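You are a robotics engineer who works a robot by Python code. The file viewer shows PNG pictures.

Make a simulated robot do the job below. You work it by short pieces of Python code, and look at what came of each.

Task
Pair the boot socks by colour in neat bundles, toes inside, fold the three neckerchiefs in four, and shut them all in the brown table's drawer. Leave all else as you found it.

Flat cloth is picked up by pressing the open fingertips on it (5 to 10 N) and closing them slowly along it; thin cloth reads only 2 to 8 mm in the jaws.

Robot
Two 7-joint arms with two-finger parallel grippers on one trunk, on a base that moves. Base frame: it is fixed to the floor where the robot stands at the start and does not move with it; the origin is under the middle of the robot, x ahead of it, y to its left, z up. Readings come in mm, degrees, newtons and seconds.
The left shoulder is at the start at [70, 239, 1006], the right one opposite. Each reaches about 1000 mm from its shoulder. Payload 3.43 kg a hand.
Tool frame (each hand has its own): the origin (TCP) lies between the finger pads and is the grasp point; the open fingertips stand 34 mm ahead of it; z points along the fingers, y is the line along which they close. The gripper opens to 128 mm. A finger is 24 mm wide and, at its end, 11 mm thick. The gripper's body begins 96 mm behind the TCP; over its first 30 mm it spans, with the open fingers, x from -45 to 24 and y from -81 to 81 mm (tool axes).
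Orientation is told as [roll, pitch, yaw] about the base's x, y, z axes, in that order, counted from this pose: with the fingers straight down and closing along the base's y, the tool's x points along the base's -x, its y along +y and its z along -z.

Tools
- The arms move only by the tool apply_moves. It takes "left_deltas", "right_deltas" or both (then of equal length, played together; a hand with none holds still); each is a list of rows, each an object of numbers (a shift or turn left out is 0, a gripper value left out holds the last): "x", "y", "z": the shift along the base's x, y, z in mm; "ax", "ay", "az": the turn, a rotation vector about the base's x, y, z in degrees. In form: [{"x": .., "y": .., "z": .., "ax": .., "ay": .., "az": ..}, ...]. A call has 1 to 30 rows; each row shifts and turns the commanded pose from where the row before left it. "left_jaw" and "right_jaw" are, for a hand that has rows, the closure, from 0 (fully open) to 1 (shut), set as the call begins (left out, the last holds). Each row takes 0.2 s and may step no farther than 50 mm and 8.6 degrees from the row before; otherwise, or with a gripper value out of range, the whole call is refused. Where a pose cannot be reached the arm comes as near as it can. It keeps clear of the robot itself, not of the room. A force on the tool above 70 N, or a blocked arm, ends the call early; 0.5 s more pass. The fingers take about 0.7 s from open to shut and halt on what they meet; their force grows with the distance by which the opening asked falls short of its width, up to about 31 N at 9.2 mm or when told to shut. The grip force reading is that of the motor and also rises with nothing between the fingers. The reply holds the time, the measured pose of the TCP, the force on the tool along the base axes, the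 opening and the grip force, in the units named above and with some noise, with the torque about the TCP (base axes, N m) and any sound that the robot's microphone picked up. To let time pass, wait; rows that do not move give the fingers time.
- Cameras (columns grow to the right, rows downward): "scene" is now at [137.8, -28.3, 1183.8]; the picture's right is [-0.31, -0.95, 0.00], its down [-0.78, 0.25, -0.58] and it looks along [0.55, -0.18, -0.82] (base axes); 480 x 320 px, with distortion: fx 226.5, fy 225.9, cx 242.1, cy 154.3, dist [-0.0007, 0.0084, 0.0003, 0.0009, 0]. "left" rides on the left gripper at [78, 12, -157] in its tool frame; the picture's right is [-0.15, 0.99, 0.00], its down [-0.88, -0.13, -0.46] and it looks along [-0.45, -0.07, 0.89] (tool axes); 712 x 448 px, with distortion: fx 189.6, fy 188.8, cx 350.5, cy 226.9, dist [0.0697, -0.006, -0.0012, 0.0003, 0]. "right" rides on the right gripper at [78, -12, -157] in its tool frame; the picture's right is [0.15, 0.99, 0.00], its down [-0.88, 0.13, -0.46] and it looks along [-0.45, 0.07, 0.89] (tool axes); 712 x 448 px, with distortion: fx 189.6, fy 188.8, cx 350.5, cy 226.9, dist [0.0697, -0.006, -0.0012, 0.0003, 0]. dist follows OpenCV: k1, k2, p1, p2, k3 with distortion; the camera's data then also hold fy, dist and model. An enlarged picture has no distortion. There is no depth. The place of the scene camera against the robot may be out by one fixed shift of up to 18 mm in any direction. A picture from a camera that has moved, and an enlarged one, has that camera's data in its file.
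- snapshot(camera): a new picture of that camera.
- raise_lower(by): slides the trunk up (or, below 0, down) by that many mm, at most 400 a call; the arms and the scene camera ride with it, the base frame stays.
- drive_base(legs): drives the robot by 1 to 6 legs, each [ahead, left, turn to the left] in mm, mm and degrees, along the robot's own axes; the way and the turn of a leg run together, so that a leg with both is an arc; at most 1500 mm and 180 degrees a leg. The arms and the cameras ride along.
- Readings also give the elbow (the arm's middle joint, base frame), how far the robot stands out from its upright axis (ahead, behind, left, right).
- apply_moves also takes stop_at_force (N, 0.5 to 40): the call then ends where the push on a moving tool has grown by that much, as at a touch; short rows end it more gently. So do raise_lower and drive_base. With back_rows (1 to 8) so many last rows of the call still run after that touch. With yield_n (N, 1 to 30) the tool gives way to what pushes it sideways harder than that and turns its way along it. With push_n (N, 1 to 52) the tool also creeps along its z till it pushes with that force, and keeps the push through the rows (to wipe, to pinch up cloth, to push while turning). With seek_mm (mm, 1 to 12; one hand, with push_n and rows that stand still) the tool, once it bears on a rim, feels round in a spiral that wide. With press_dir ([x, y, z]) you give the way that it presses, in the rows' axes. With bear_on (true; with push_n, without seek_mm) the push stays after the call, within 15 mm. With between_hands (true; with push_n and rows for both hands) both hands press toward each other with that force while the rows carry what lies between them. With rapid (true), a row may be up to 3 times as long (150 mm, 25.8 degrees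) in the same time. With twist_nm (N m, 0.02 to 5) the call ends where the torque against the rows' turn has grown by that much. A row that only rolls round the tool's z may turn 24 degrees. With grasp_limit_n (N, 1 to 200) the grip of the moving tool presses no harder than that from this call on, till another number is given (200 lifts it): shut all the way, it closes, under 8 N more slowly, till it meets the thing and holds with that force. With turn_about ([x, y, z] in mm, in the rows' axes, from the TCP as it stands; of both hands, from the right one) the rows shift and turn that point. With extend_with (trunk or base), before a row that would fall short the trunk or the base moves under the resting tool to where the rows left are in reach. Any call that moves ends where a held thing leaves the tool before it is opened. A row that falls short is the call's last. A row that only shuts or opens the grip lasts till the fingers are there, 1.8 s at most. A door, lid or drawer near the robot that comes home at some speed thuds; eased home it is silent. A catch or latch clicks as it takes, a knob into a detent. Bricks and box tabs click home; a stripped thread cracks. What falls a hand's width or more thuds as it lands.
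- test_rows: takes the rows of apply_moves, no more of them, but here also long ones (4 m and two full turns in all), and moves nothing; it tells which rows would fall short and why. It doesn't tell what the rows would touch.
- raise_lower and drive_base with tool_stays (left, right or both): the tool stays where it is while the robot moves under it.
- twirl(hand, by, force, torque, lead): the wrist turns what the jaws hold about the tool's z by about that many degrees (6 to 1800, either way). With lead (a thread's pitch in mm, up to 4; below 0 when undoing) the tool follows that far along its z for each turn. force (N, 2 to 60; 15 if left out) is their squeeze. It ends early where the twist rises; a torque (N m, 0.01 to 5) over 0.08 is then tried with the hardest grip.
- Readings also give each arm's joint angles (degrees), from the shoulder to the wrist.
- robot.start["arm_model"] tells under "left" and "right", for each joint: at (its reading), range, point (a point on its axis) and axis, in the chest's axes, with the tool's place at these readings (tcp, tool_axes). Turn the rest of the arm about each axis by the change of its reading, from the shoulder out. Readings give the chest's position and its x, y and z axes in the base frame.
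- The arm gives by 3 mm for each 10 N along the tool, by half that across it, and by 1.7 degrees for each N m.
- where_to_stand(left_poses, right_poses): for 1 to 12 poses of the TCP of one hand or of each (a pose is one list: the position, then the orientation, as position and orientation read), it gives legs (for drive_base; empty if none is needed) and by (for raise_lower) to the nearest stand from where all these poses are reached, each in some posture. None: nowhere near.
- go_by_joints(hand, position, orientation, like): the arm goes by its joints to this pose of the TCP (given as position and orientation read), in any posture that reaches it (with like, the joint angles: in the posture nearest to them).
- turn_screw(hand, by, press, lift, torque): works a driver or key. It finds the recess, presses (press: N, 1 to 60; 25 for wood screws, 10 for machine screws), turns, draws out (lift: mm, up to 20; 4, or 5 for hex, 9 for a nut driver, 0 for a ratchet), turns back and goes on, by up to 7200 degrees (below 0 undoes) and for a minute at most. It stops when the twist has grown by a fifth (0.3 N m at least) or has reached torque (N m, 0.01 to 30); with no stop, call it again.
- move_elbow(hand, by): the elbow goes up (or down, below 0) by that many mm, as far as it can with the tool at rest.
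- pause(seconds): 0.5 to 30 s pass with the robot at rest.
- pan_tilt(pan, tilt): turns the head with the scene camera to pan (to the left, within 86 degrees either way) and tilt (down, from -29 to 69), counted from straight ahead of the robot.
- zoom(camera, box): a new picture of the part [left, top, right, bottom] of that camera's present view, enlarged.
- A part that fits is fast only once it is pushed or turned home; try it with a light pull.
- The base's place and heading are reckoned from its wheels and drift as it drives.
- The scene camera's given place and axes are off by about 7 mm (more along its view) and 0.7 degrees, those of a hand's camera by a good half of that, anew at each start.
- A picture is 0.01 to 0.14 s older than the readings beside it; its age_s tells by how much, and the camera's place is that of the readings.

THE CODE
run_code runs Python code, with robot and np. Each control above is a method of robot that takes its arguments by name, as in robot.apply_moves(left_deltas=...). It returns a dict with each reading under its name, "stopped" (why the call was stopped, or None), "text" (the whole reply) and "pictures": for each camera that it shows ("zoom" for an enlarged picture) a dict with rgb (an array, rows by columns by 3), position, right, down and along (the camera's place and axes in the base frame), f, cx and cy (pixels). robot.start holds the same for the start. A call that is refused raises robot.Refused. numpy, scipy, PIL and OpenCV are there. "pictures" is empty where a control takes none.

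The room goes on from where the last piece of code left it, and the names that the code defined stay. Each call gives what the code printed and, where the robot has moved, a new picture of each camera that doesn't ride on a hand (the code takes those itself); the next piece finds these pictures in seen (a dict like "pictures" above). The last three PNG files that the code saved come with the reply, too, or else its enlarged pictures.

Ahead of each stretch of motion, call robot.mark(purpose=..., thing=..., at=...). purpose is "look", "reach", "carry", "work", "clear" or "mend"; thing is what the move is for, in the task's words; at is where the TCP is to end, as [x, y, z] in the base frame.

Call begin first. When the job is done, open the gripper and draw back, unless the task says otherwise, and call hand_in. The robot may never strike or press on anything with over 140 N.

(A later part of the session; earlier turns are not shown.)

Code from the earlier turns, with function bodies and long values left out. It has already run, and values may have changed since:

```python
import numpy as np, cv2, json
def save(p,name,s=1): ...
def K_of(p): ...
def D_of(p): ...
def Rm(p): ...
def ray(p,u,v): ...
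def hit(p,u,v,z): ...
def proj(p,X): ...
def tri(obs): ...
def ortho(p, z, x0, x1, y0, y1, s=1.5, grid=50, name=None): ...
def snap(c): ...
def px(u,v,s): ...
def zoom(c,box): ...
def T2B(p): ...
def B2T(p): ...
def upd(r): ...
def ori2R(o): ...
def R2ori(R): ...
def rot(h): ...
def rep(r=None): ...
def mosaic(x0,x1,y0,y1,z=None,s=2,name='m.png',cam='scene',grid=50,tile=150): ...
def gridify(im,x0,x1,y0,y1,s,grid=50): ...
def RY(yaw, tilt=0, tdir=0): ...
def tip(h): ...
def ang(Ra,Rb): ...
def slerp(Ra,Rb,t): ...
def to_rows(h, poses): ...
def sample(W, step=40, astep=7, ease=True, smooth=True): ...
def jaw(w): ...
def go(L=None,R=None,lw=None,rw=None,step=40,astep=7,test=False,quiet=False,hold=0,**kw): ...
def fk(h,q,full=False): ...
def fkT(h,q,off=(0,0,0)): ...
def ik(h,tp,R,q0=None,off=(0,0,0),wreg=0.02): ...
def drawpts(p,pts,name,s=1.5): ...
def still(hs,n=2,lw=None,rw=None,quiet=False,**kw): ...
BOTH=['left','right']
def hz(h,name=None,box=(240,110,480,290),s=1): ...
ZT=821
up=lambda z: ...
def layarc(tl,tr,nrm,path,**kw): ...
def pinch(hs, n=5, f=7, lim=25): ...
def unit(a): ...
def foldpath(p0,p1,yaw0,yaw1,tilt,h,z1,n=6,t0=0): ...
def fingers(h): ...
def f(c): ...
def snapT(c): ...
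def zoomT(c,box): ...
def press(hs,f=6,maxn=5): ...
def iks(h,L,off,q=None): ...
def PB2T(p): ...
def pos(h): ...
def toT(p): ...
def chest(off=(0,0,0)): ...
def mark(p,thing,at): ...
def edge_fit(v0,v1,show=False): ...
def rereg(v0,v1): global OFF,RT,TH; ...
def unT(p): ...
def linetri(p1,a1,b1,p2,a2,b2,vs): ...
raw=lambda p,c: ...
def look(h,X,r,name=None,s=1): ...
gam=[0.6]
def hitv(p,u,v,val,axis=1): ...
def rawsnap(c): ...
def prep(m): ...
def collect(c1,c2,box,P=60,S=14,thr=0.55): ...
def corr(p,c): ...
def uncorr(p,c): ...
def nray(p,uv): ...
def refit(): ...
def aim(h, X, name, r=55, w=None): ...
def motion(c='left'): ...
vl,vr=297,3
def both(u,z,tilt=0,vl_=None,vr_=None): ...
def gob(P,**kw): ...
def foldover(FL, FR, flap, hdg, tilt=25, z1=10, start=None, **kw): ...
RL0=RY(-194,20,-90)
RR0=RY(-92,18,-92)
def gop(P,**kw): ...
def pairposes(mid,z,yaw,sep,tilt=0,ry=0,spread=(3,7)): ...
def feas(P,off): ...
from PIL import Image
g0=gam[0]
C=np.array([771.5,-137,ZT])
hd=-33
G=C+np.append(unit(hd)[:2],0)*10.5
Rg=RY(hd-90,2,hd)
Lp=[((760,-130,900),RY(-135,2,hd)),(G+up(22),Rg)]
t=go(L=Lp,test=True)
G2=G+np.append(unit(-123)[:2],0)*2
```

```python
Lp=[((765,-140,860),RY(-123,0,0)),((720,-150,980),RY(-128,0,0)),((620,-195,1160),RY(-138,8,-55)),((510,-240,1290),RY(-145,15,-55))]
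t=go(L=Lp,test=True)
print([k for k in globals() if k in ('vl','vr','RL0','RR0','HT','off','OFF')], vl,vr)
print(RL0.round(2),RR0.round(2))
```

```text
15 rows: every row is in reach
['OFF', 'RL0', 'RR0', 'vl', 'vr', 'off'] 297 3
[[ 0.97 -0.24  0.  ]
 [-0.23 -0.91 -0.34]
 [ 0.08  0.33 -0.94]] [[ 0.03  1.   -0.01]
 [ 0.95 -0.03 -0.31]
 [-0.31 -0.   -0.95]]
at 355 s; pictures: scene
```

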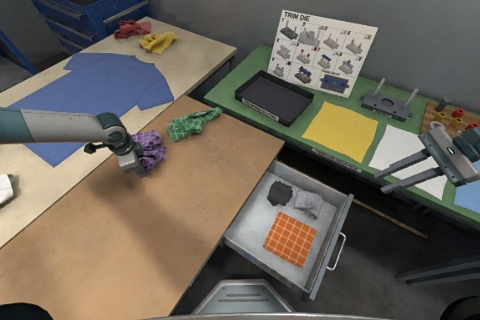

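```python
Lp=[((765,-140,860),RY(-123,0,0)),((720,-150,980),RY(-128,0,0)),((620,-195,1160),RY(-138,0,-55)),((510,-240,1290),RY(-145,0,-55))]
t=go(L=Lp,test=True)
if 'every row' in str(t):
    mark('carry','purple neckerchief',(510,-240,1324))
    r=go(L=Lp,step=35)
    p=snapT('scene'); Image.fromarray(p['rgb']).resize((1200,800),Image.LANCZOS).save('s.png')
```

```text
15 rows: every row is in reach
  > left joints allow a turn about the tool's z of: [170.0, -210.0]
left [ 509.8 -239.8 1321.3] [ 1.00e-01  3.00e-01 -1.45e+02] F [ 0.4 -0.7 -0.4] w 1.4 g 22.7 q [119, 29, -98, 113, 115, -86, -7] elb [ 734.   18. 1568.]
right [  62.9 -431.1 1046.8] [   1.5   40.3 -139.7] F [-2.   1.9 -1.1] w 29.9 g 0.0 q [70, 85, -94, 112, -58, 58, -88] elb [-325. -344. 1357.]
t 358.6 chest [ 157.  129. 1383.] base [115.5, 173.8, -40.7]
at 359 s; pictures: scene, s.png
```

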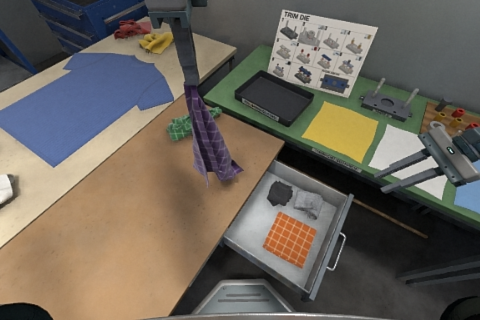

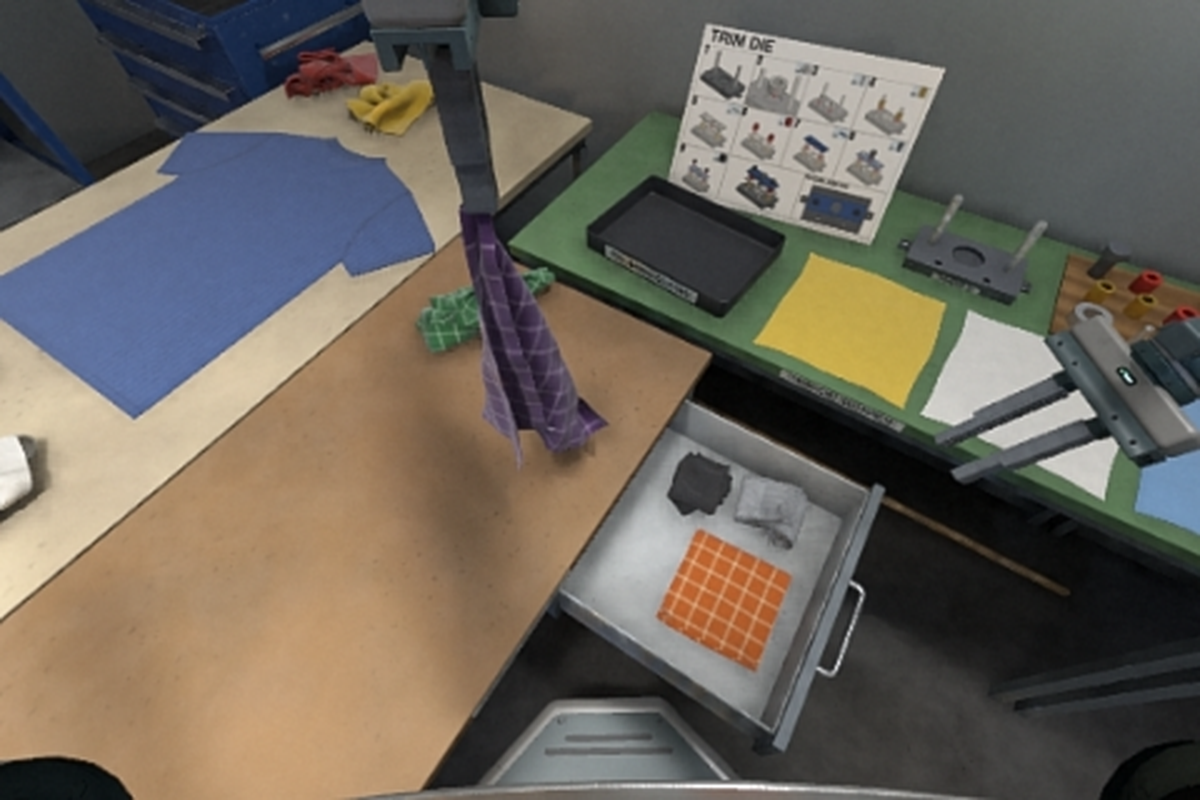

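```python
mark('carry','purple neckerchief',(662,203,1324))
r=robot.drive_base(legs=[[0,0,55]]); rep(r)
rereg(-350,420)
robot.pause(seconds=1.5)
for h in BOTH: print(h,tip(h).round(1))
X=tip('left')-up(280)
look('scene',X,230,'s.png',2); look('left',X,170,'left.png',1.4); look('right',X,220,'right.png',1.4)
```

```text
left [ 661.4  206.8 1321.5] [  0.   -0.1 -89.7] F [ 1.  -0.6  0.9] w 1.4 g 23.2 q [119, 30, -98, 113, 115, -86, -7] elb [ 580.  544. 1567.]
right [ 564.5 -269.7 1046.8] [  1.4  40.2 -84.4] F [-2.6 -1.1 -0.4] w 29.9 g 0.1 q [70, 85, -94, 112, -58, 58, -88] elb [ 276. -533. 1357.]
t 361.3 chest [ 161.  132. 1383.] base [111.9, 170.5, 14.4]
edge: slope deg -1.20, u at v=128: 401.7, inliers 0.87
TH 17.09 OFF [-0.5 -1.8  0. ] chest [ 162.8  127.1 1383. ]
left [ 661.2  196.3 1287.5]
right [ 553.5 -256.  1020.8]
at 364 s; pictures: scene, s.png, left.png, right.png
```

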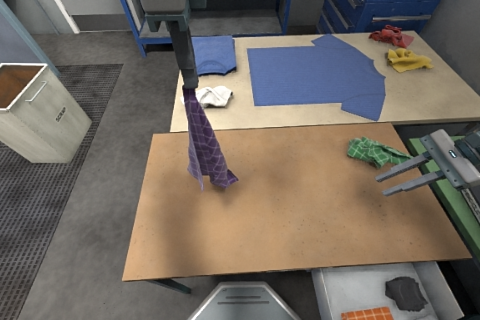

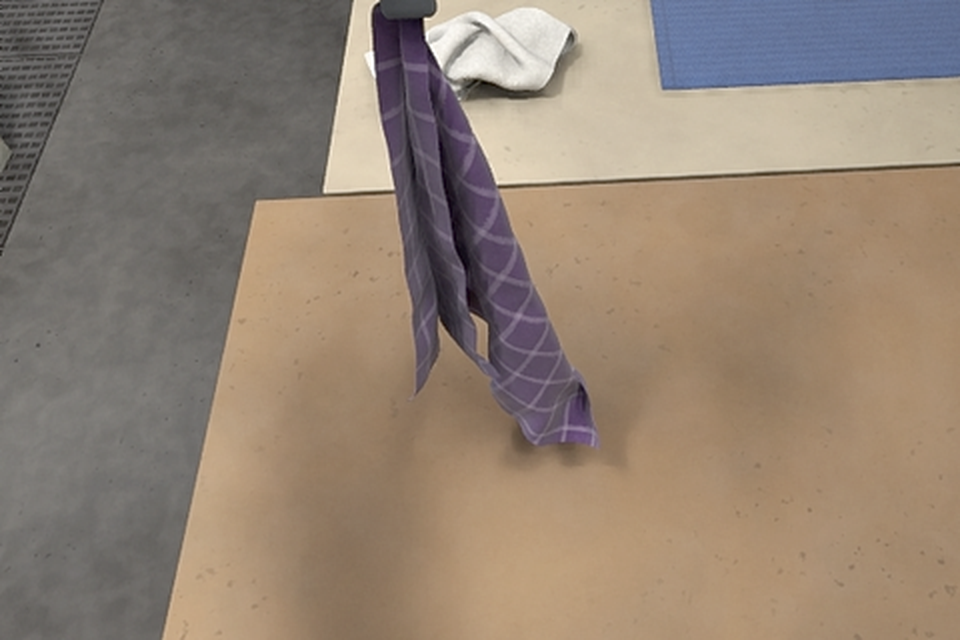

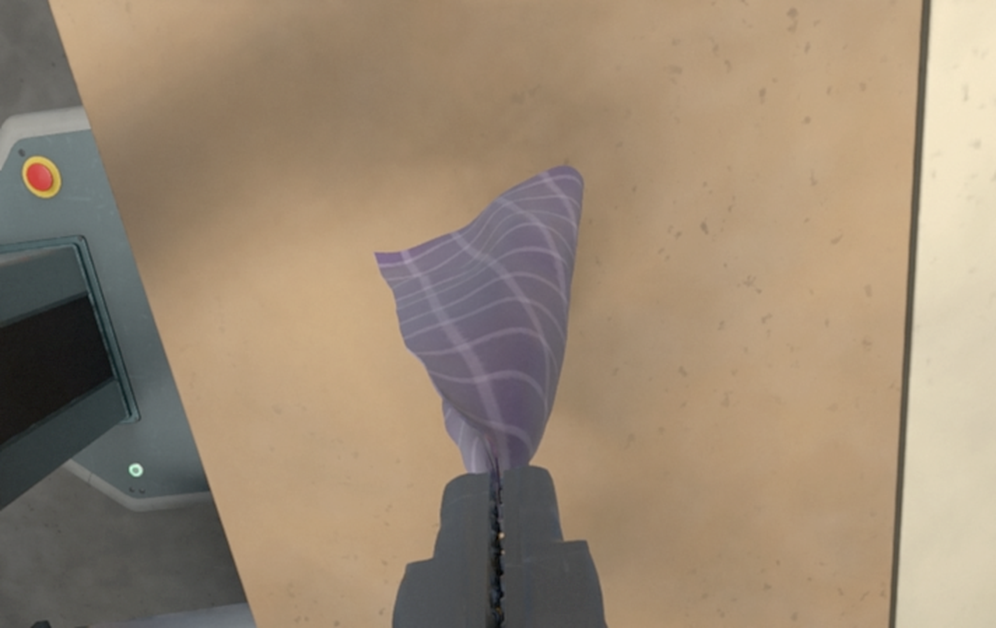

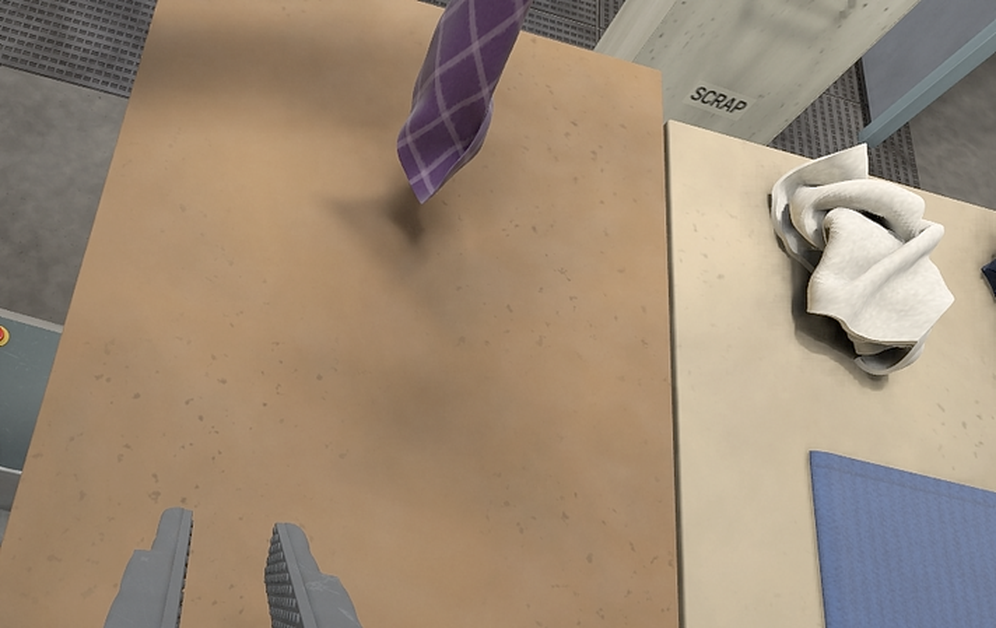

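```python
X=tip('left')-up(300)
ps=look('scene',X+np.array([0,0,-20]),130,'s.png',2); pl=look('left',X,130,'left.png',1.4); pr=snapT('right'); save(pr,'right.png',1.5)
print(type(ps), ps.keys() if isinstance(ps,dict) else ps)
```

```text
<class 'dict'> dict_keys(['position', 'right', 'down', 'along', 'f', 'cx', 'cy', 'age_s', 'rgb'])
at 368 s; pictures: s.png, left.png, right.png
```

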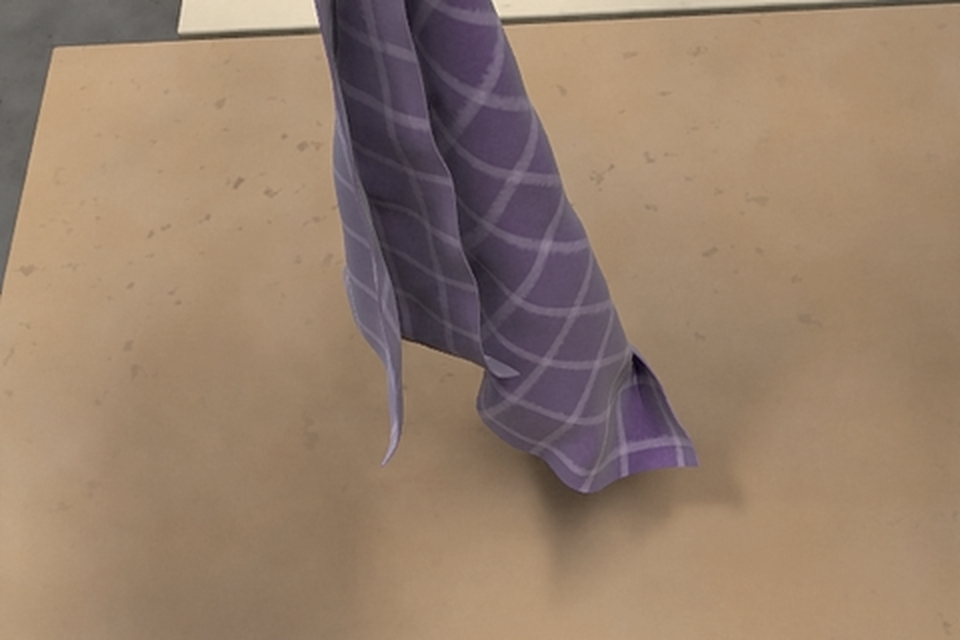

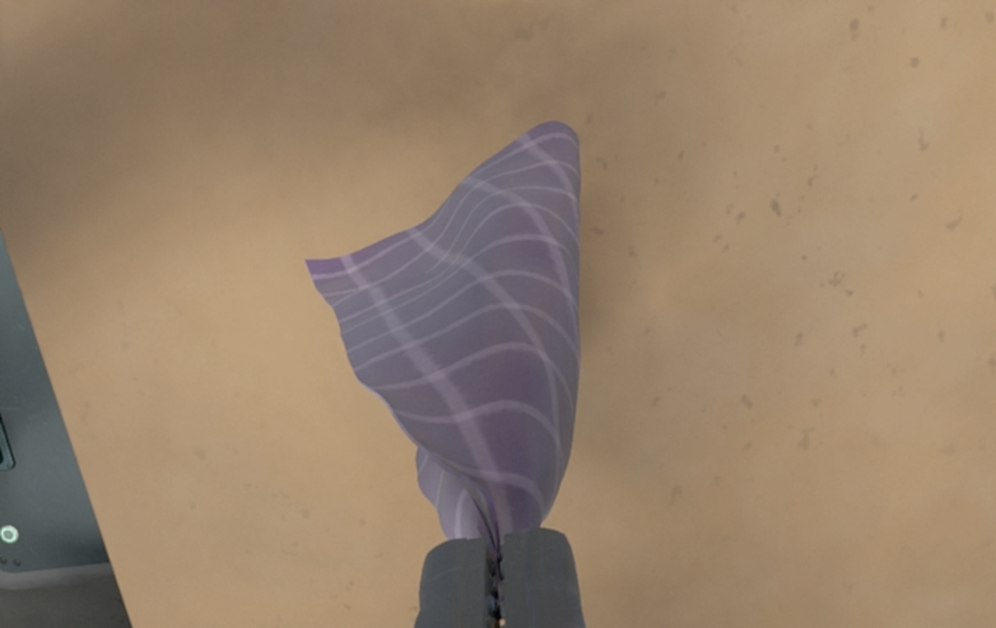

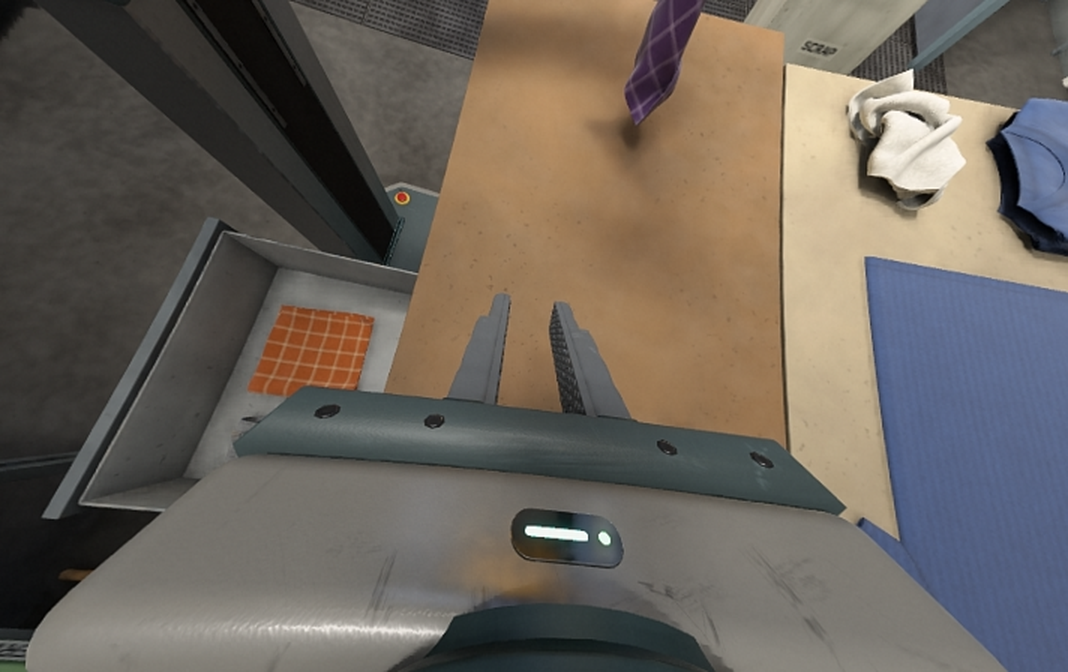

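```python
robot.pause(seconds=4)
X=tip('left')-up(300)
ps=look('scene',X+np.array([0,0,-20]),130,'s.png',2); pl=look('left',X,130,'left.png',1.4)
ps2=look('scene',X+np.array([0,0,-20]),130,'s2.png',2)
```

```text
at 377 s; pictures: scene, s.png, left.png, s2.png
```

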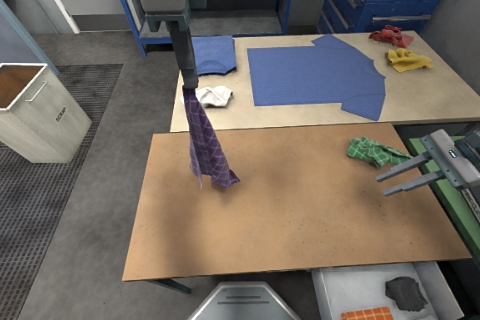

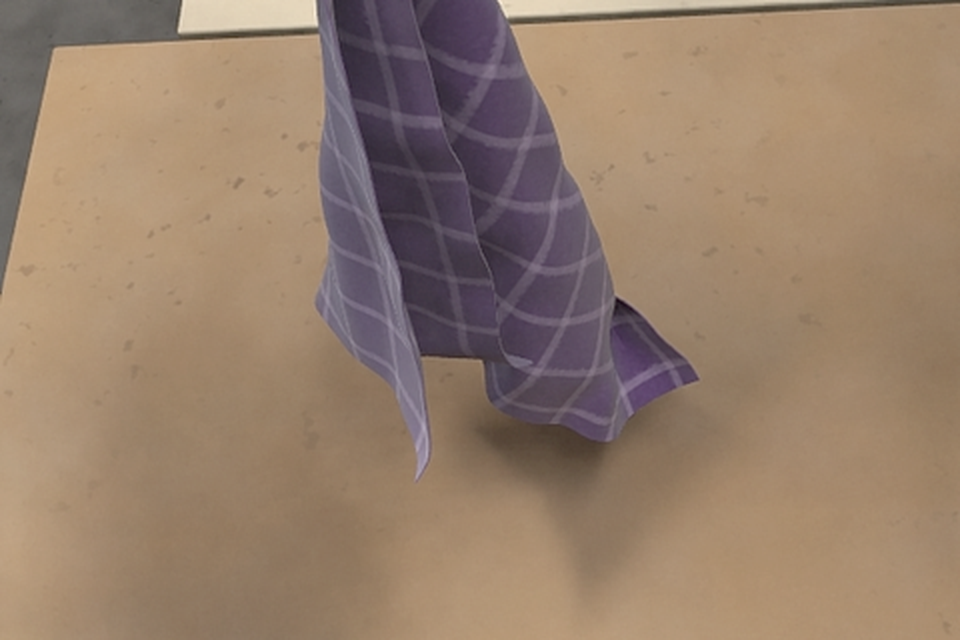

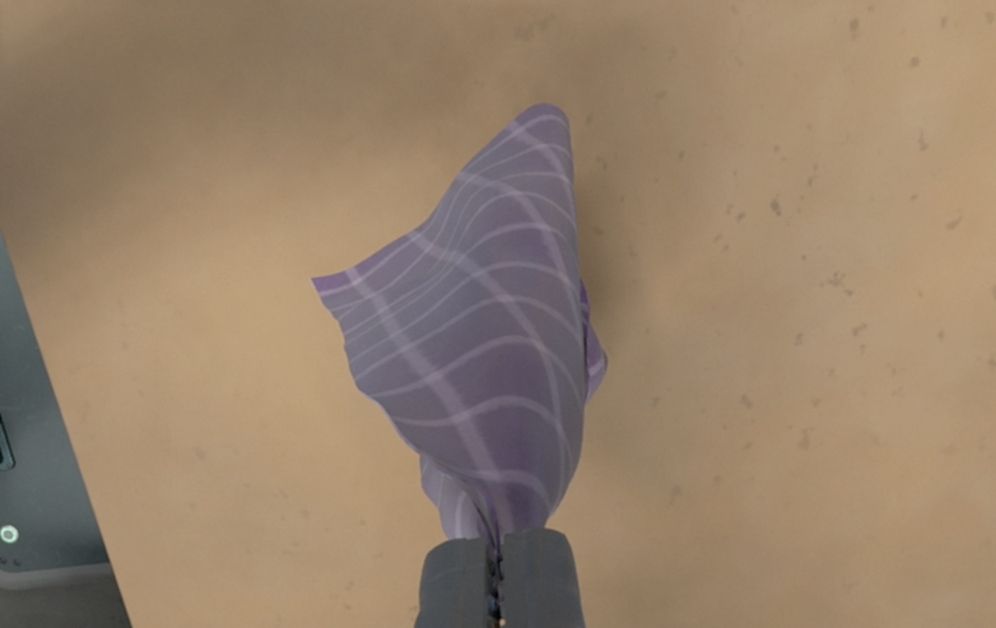

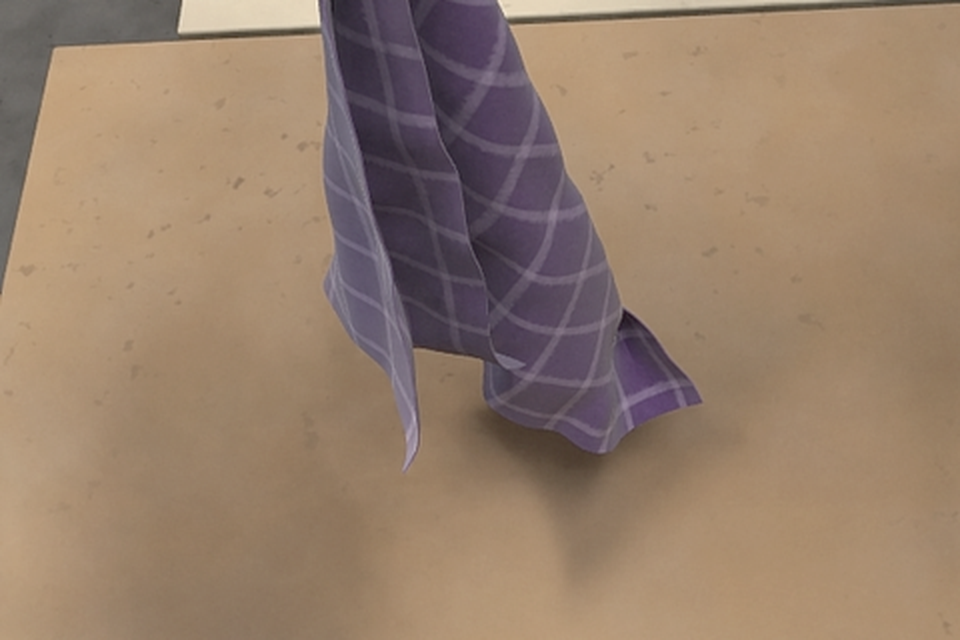

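```python
A=tri([(ps,415/2,478/2),(pl,312/1.4,277/1.4)]); print(A)
A=A[0] if isinstance(A,tuple) else A
T0=tip('left'); a=np.radians(72); Rz_=np.array([[np.cos(a),-np.sin(a),0],[np.sin(a),np.cos(a),0],[0,0,1]])
T1=np.array([665,200,1232.])
Ap=T1+Rz_@(A-T0); print(Ap)
hd=82; Rg=RY(hd-180,65,hd)
pre=Ap-Rg[:,2]*95
Lp=[(T0*0.6+T1*0.4+up(15),RY(-40,0,0)),(T1+up(20),RY(-19,0,0)),(T1,RY(-19,0,0))]
Rp=[(tip('right')*0.5+pre*0.5+up(5),slerp(rot('right'),Rg,0.6)),(pre-Rg[:,2]*25,Rg),(pre,Rg)]
t=go(L=Lp,R=Rp,test=True); print(pre)
```

```text
(array([587.05033874, 219.99920054, 981.46798445]), [0.5341491609000734, 0.5341491608999656])
[619.52827351 136.76137029 925.96793266]
13 rows: every row is in reach
[607.54557532  51.5000424  966.11666753]
at 378 s; pictures: scene
```

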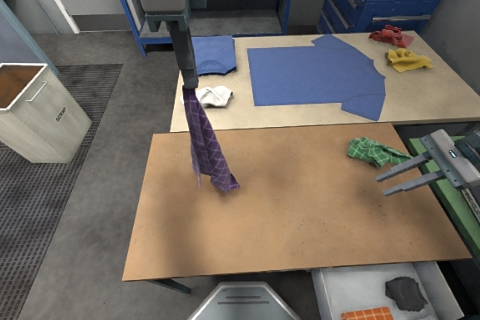

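```python
T1=np.array([665,200,1245.]); Ap=T1+Rz_@(A-T0); pre=Ap-Rg[:,2]*95
Lp=[(T0*0.6+T1*0.4+up(15),RY(-40,0,0)),(T1+up(25),RY(-19,0,0)),(T1,RY(-19,0,0))]
Rp=[(tip('right')*0.5+pre*0.5+up(5),slerp(rot('right'),Rg,0.6)),(pre-Rg[:,2]*25,Rg),(pre,Rg)]
mark('reach','purple neckerchief',pre-Rg[:,2]*34)
r=go(L=Lp,R=Rp,step=25,astep=5)
robot.pause(seconds=3)
ps=look('scene',Ap,110,'s.png',2); pl=look('left',Ap,110,'left.png',1.4); pr=look('right',Ap,90,'right.png',1.4)
```

```text
> left joints allow a turn about the tool's z of: [240.0, -130.0]
  > right joints allow a turn about the tool's z of: [360.0, -110.0]
left [ 664.4  200.3 1279.2] [ -0.2   0.1 -19. ] F [ 0.3 -0.2  0.8] w 1.4 g 23.1 q [124, 28, -111, 116, 116, -75, 62] elb [ 582.  524. 1591.]
right [602.9  20.8 993.8] [  0.3  65.  -97.9] F [-4.  -1.6 -1.9] w 29.9 g 0.0 q [58, 56, -99, 117, -51, 14, -79] elb [ 424. -459. 1237.]
t 382.4 chest [ 164.  129. 1383.] base [111.9, 170.5, 14.4]
at 385 s; pictures: scene, s.png, left.png, right.png
```

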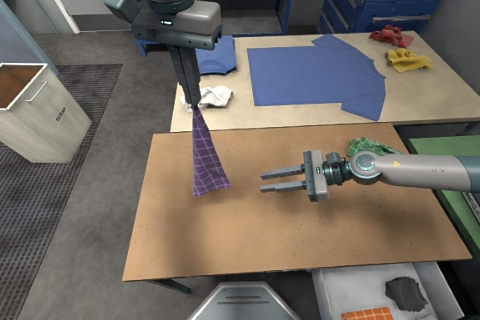

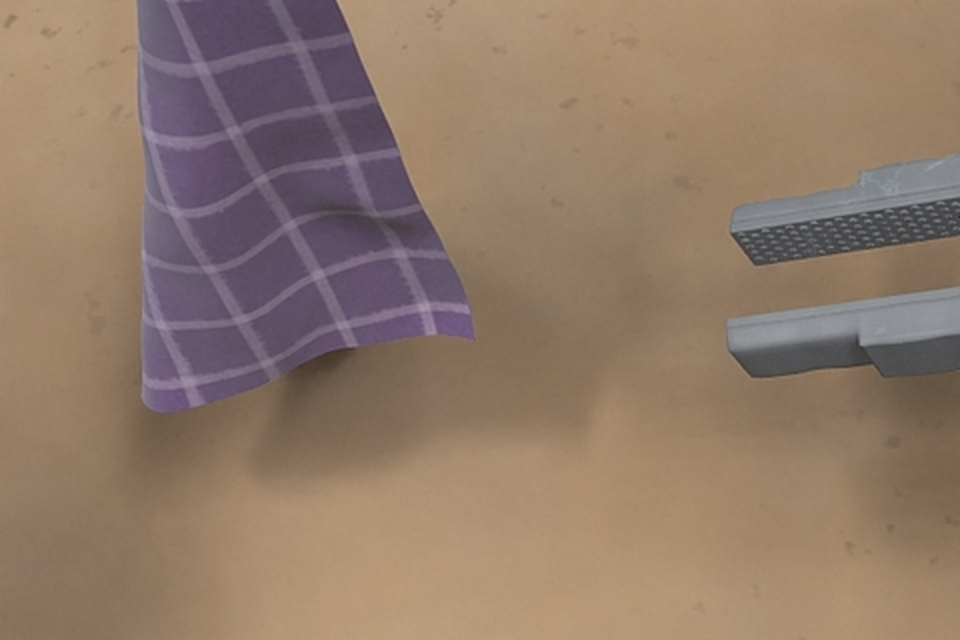

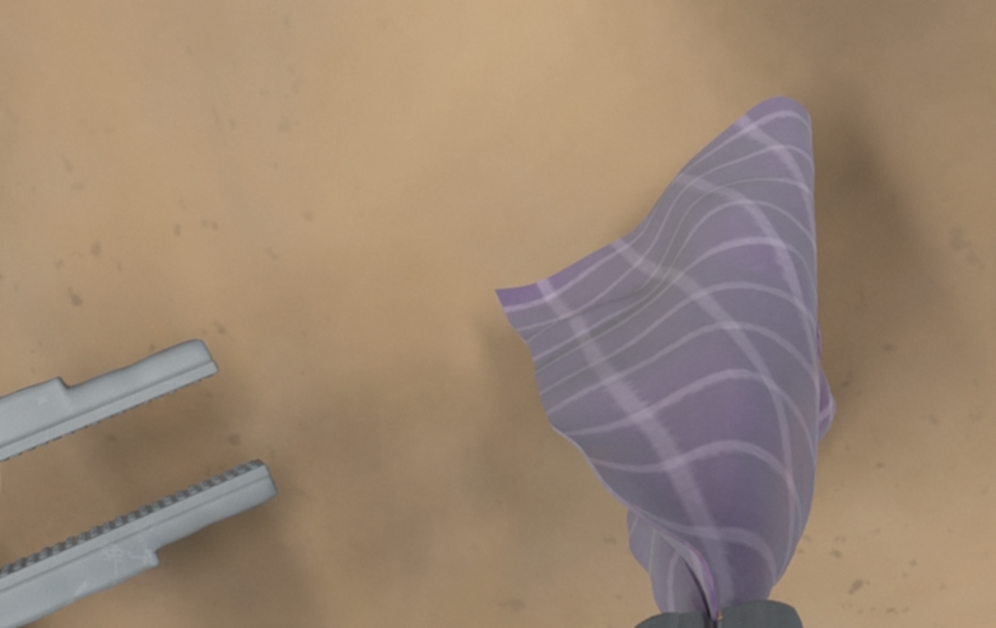

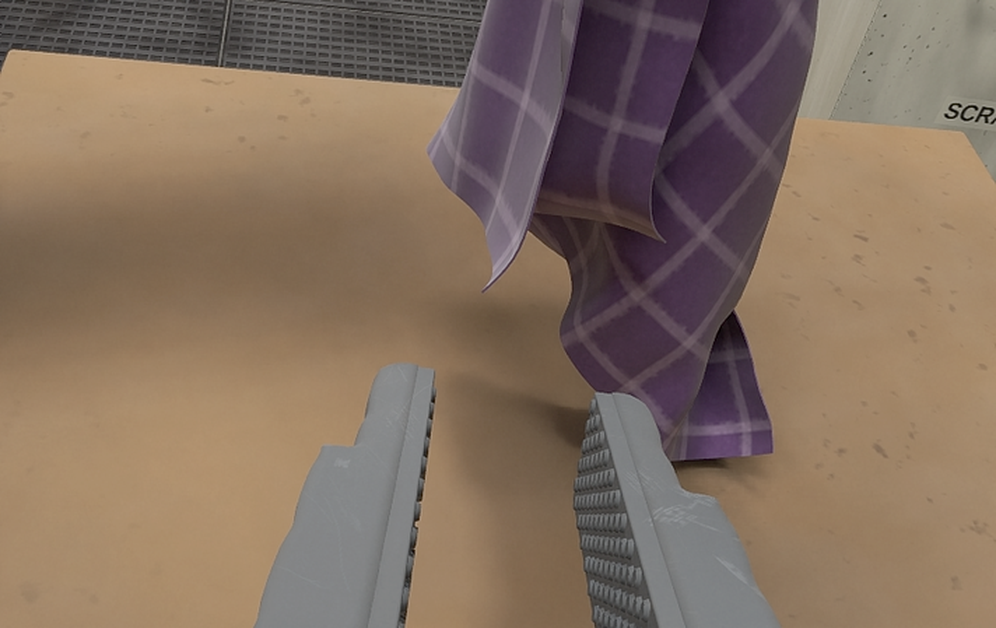

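```python
print(tri([(ps,476/2,341/2),(pl,496/1.4,290/1.4),(pr,483/1.4,292/1.4)]))
# stripe ends on the upper hem and on the lower hem
print('upper hem 1',tri([(ps,470/2,312/2),(pl,506/1.4,309/1.4)]))
print('upper hem 2',tri([(ps,447/2,256/2),(pl,519/1.4,331/1.4)]))
print('lower hem 1',tri([(ps,430/2,335/2),(pl,542/1.4,281/1.4),(pr,494/1.4,266/1.4)]))
print('lower hem 2',tri([(ps,350/2,346/2),(pl,618/1.4,241/1.4)]))
pl=look('left',Ap,110,'left.png',1.4); pr=look('right',Ap,90,'right.png',1.4)
```

```text
(array([613.36790175, 139.99430211, 942.89186514]), [1.396981954679984, 0.4248394712213195, 1.3655498344862658])
upper hem 1 (array([619.94979912, 141.08306726, 948.81877432]), [0.3350902775453763, 0.3350902775453903])
upper hem 2 (array([625.98457571, 147.07786173, 978.09670483]), [0.24187653192484693, 0.24187653192466385])
lower hem 1 (array([618.1351218 , 155.34764677, 940.16270875]), [1.3368645297690804, 0.014985077012557621, 1.340313091462464])
lower hem 2 (array([619.48939812, 183.51353191, 929.67423713]), [0.012877872494800774, 0.01287787249472286])
at 385 s; pictures: left.png, right.png
```

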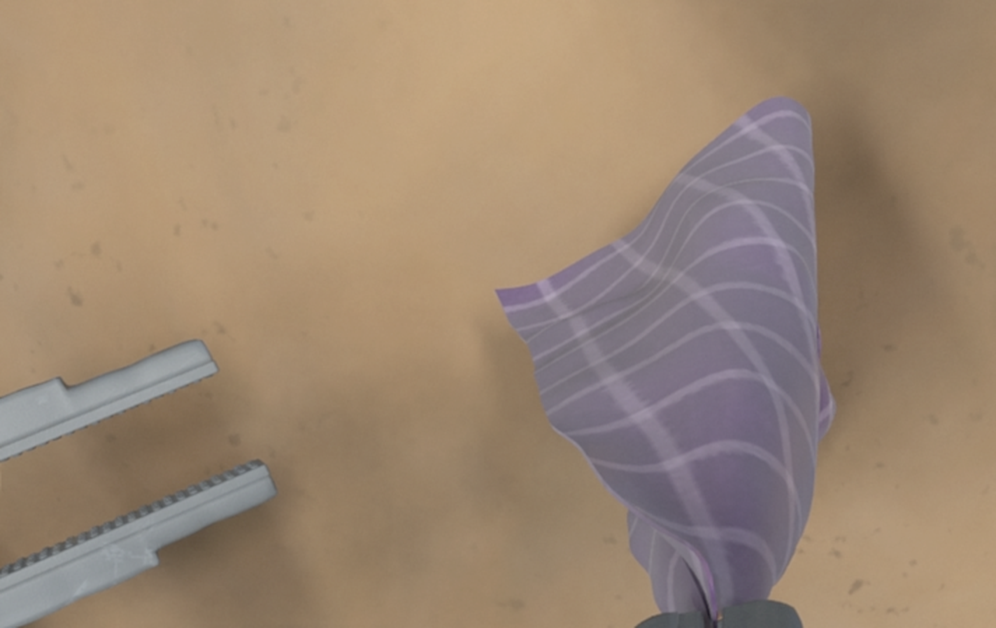

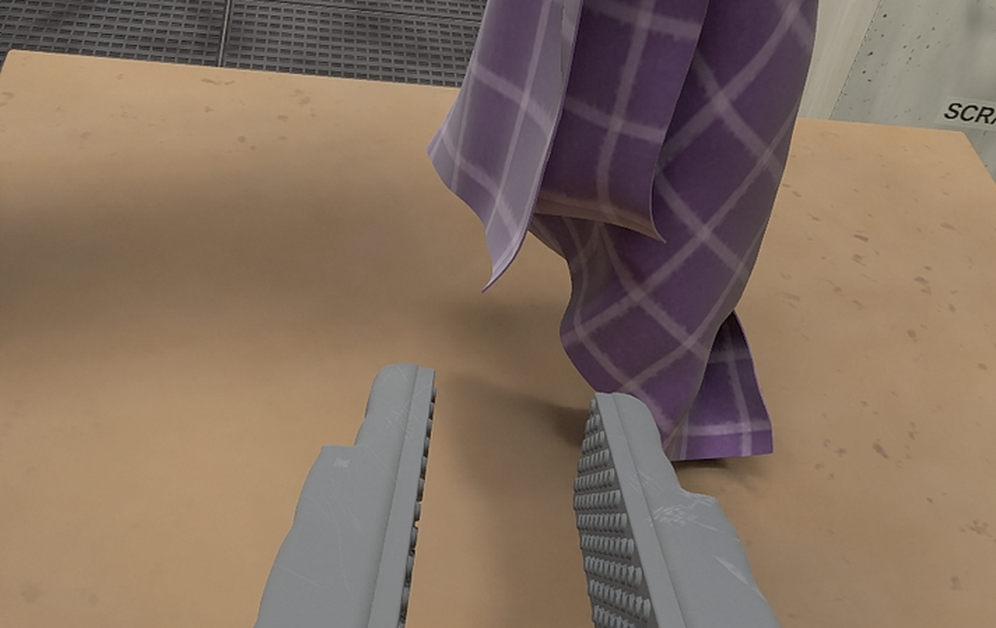

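```python
A=np.array([613.4,140,943.]); hd=83; Rg=RY(hd-180,66,hd)
upv=np.cross(Rg[:,1],Rg[:,2]); upv*=np.sign(upv[2])
G=A+Rg[:,2]*19+upv*10+np.array([3.5,0,0]); print(G)
mark('reach','purple neckerchief',G-Rg[:,2]*34)
r=go(R=[(G-Rg[:,2]*40,Rg),(G,Rg)],step=18,hold=1)
hz('right','right.png'); look('scene',G,70,'s.png',2); look('left',G,70,'left.png',1.4)
```

```text
[619.51101779 161.26503344 944.40745836]
  > right joints allow a turn about the tool's z of: [360.0, -120.0]
left [ 664.6  200.9 1279.2] [ -0.2   0.1 -19. ] F [ 0.2 -0.2  0.9] w 1.4 g 23.2 q [124, 28, -111, 116, 116, -75, 62] elb [ 581.  525. 1591.]
right [616.1 130.7 957.9] [ -0.5  66.1 -97.4] F [-4.3 -1.4 -1.4] w 29.9 g 0.1 q [61, 39, -108, 110, -55, 3, -73] elb [ 507. -375. 1205.]
t 387.5 chest [ 164.  129. 1383.] base [111.9, 170.5, 14.4]
at 388 s; pictures: scene, right.png, s.png, left.png
```

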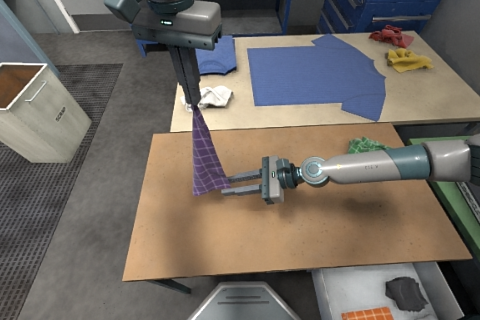

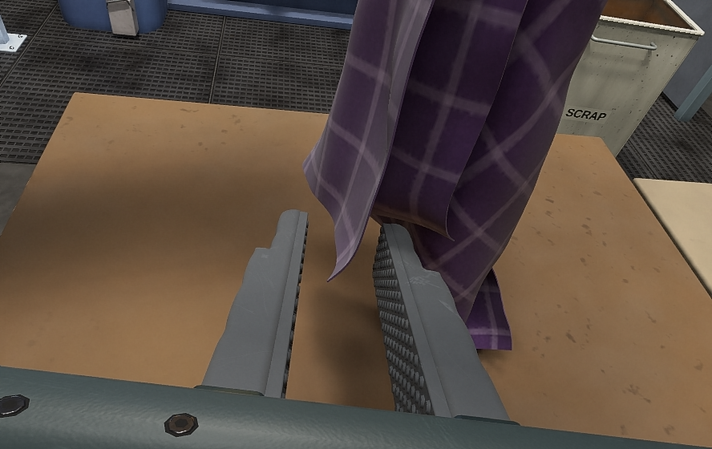

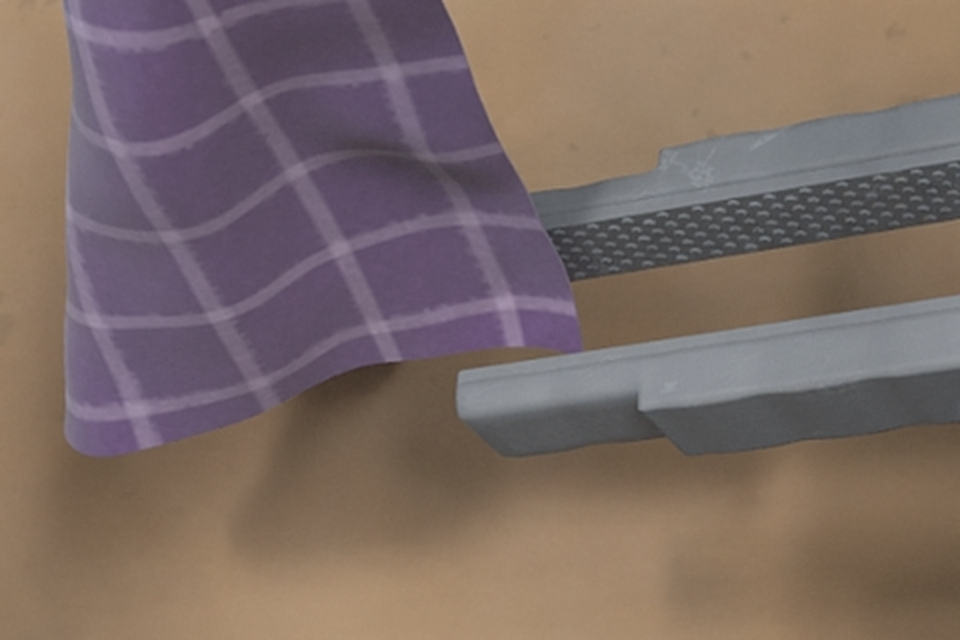

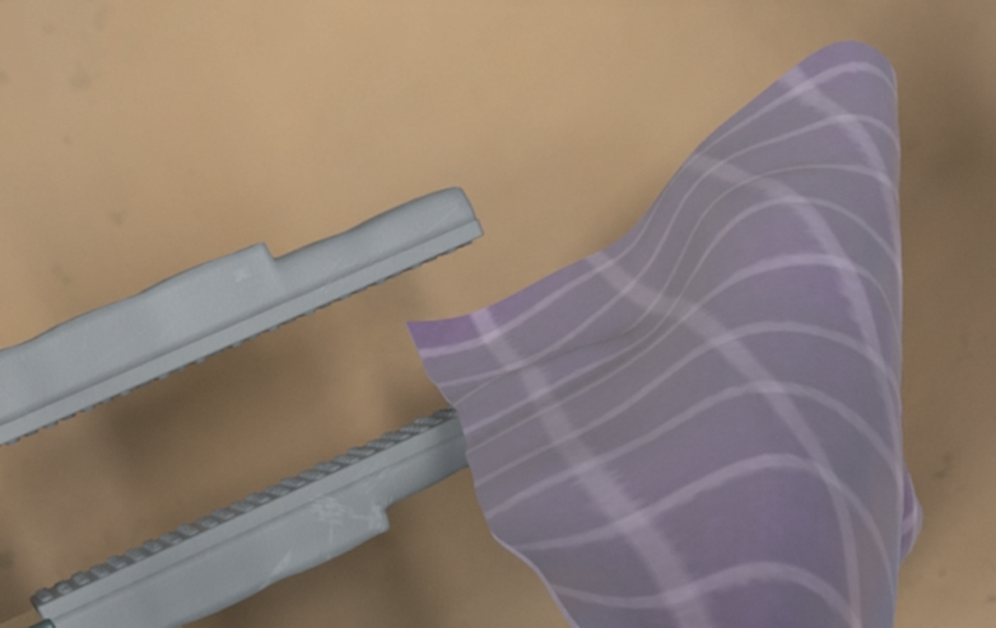

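```python
r=still(['right'],4,rw=0,grasp_limit_n=25)
RL0=RY(90,28,-90); RR0=RY(-90,10,-90); vl=297; vr=3
Lp=[((700,250,1235),RY(30,10,-90)),((760,297,ZT+372),RL0)]
Rp=[((670,55,1065),RY(-94,30,86)),((760,3,ZT+372),RR0)]
t=go(L=Lp,R=Rp,test=True)
ext=[both(790,330),both(570,165),both(640,100,27),both(740,15,27)]
print(ext[-1])
t=go(L=Lp+[e[0] for e in ext],R=Rp+[e[1] for e in ext],test=True,step=120,astep=20)
```

```text
> right joints allow a turn about the tool's z of: [360.0, -120.0]
left [ 664.6  200.9 1279.2] [ -0.2   0.1 -19. ] F [ 0.1 -0.6  0.7] w 1.4 g 23.0 q [124, 28, -111, 116, 116, -75, 62] elb [ 581.  525. 1591.]
right [616.  130.9 957.7] [ -0.9  66.1 -97.7] F [-4.  -1.2 -1.5] w 1.8 g 31.1 q [61, 39, -107, 110, -55, 4, -73] elb [ 506. -374. 1204.]
t 389.3 chest [ 164.  129. 1383.] base [111.9, 170.5, 14.4]
18 rows: every row is in reach
(([740, 297, 836], array([[-2.13135629e-01, -8.91006524e-01,  4.00849819e-01],
       [-8.82947593e-01,  1.88886357e-16, -4.69471563e-01],
       [ 4.18302225e-01, -4.53990500e-01, -7.86712066e-01]])), ([740, 3, 836], array([[ 7.88346230e-02,  8.91006524e-01,  4.47093364e-01],
       [ 9.84807753e-01,  2.19601505e-16, -1.73648178e-01],
       [-1.54721659e-01,  4.53990500e-01, -8.77470133e-01]])))
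12 rows: every row is in reach
at 389 s; pictures: scene
```

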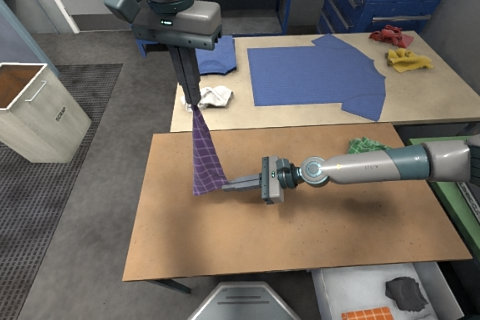

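```python
ext=[both(790,330),both(570,165),both(640,100,-27),both(740,15,-27)]
t=go(L=Lp+[e[0] for e in ext],R=Rp+[e[1] for e in ext],test=True,step=120,astep=20)
if 'every row' in str(t):
    mark('work','purple neckerchief',(760,3,ZT+405))
    r=go(L=Lp,R=Rp,step=28,astep=6.5)
    robot.pause(seconds=1.5)
    X=np.array([760,150,1030.])
    look('scene',X,260,'s.png',2); look('left',X,200,'left.png',1.4); look('right',X,200,'right.png',1.4)
```

```text
12 rows: every row is in reach
  > left joints allow a turn about the tool's z of: [310.0, -50.0]
  > right joints allow a turn about the tool's z of: [210.0, -150.0]
left [ 760.   312.3 1222.7] [ 0.2 27.9 89.9] F [ 1.4 -2.4  1.9] w 1.4 g 23.0 q [119, 49, -124, 105, 126, -54, 132] elb [ 526.  660. 1513.]
right [ 760.2    9.2 1226.9] [  0.  -10.2 -89.8] F [ 0.2 -0.1  0.5] w 1.8 g 30.5 q [124, 13, -128, 95, -61, 71, -28] elb [ 577. -199. 1602.]
t 394.6 chest [ 165.  131. 1383.] base [111.9, 170.5, 14.4]
at 396 s; pictures: scene, s.png, left.png, right.png
```

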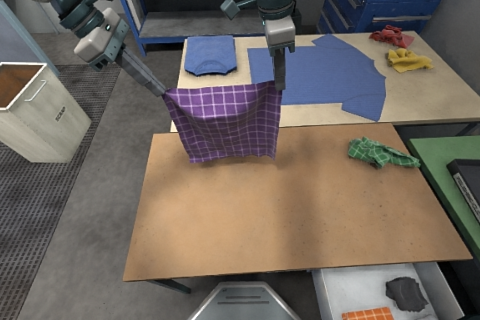

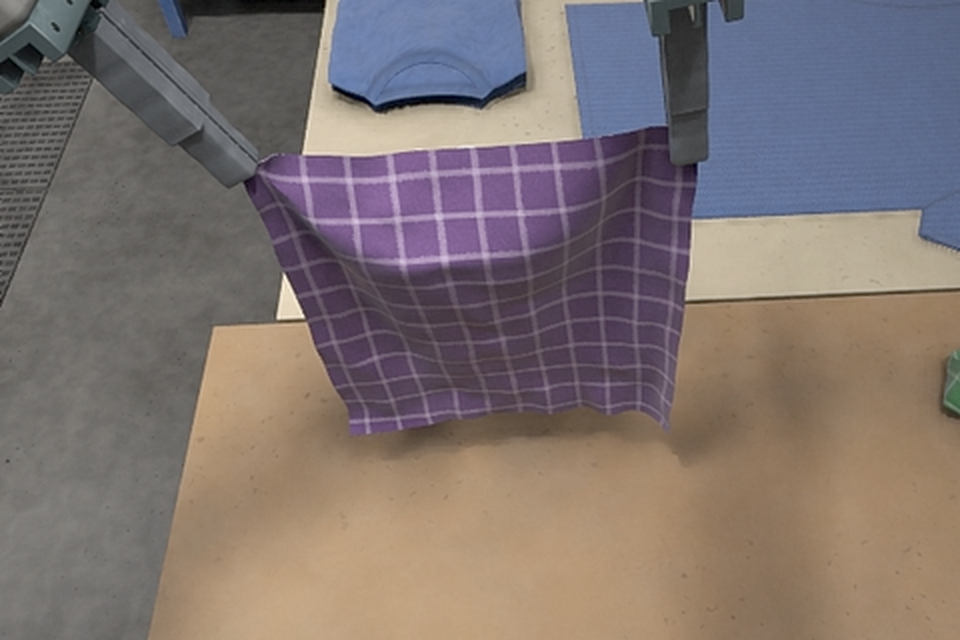

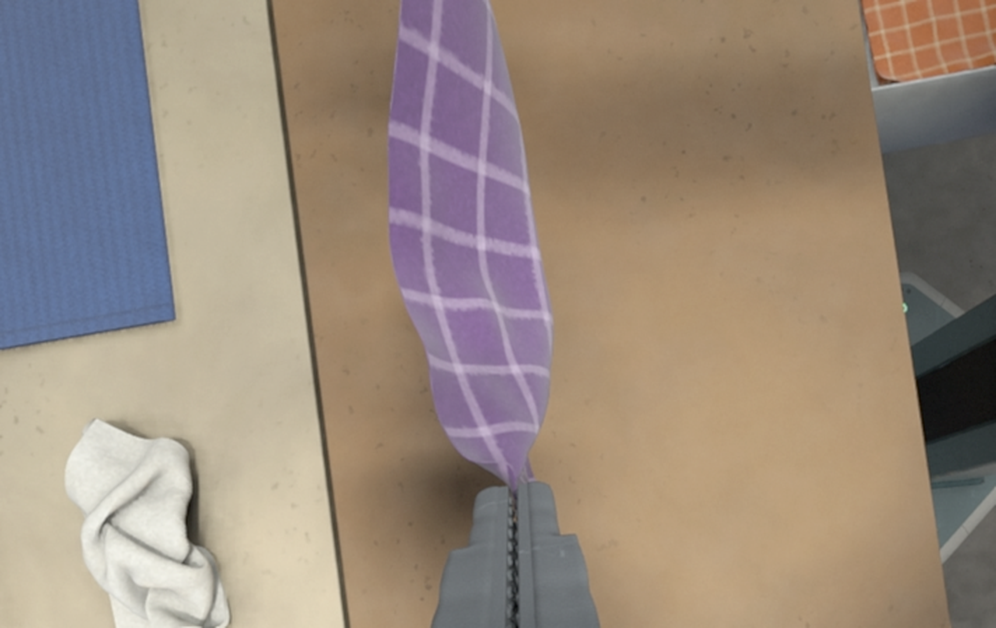

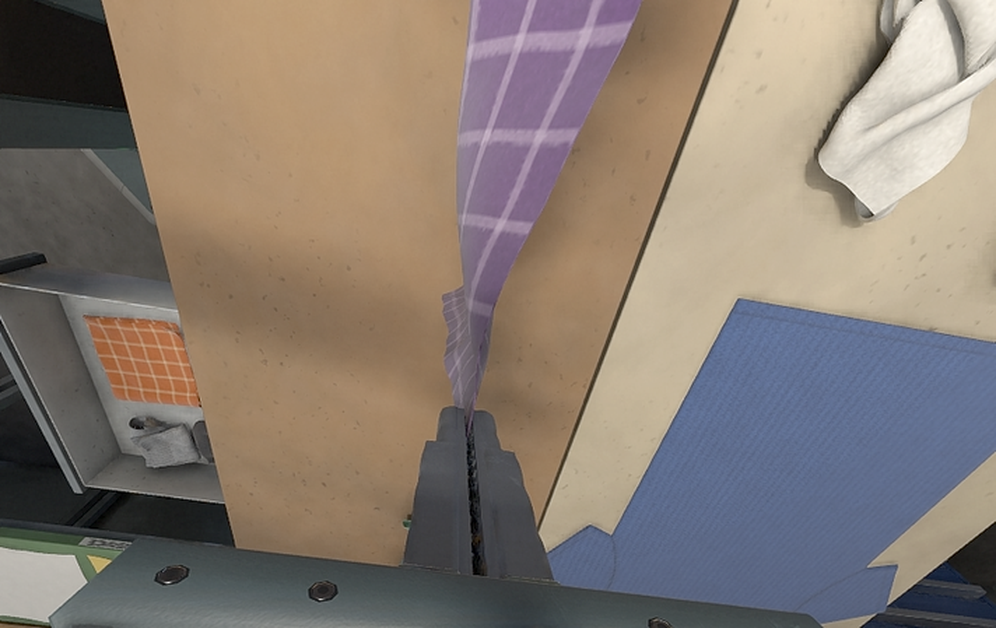

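```python
X=np.array([760,150,890.])
ps=look('scene',X,130,'s.png',2.4); pr=look('right',np.array([750,30,900.]),70,'right.png',1.4); pl=look('left',np.array([760,290,900.]),70,'left.png',1.4)
for h in BOTH: print(tip(h).round(1))
```

```text
[ 759.8  296.4 1192.7]
[ 760.3    3.2 1193.4]
at 396 s; pictures: s.png, right.png, left.png
```

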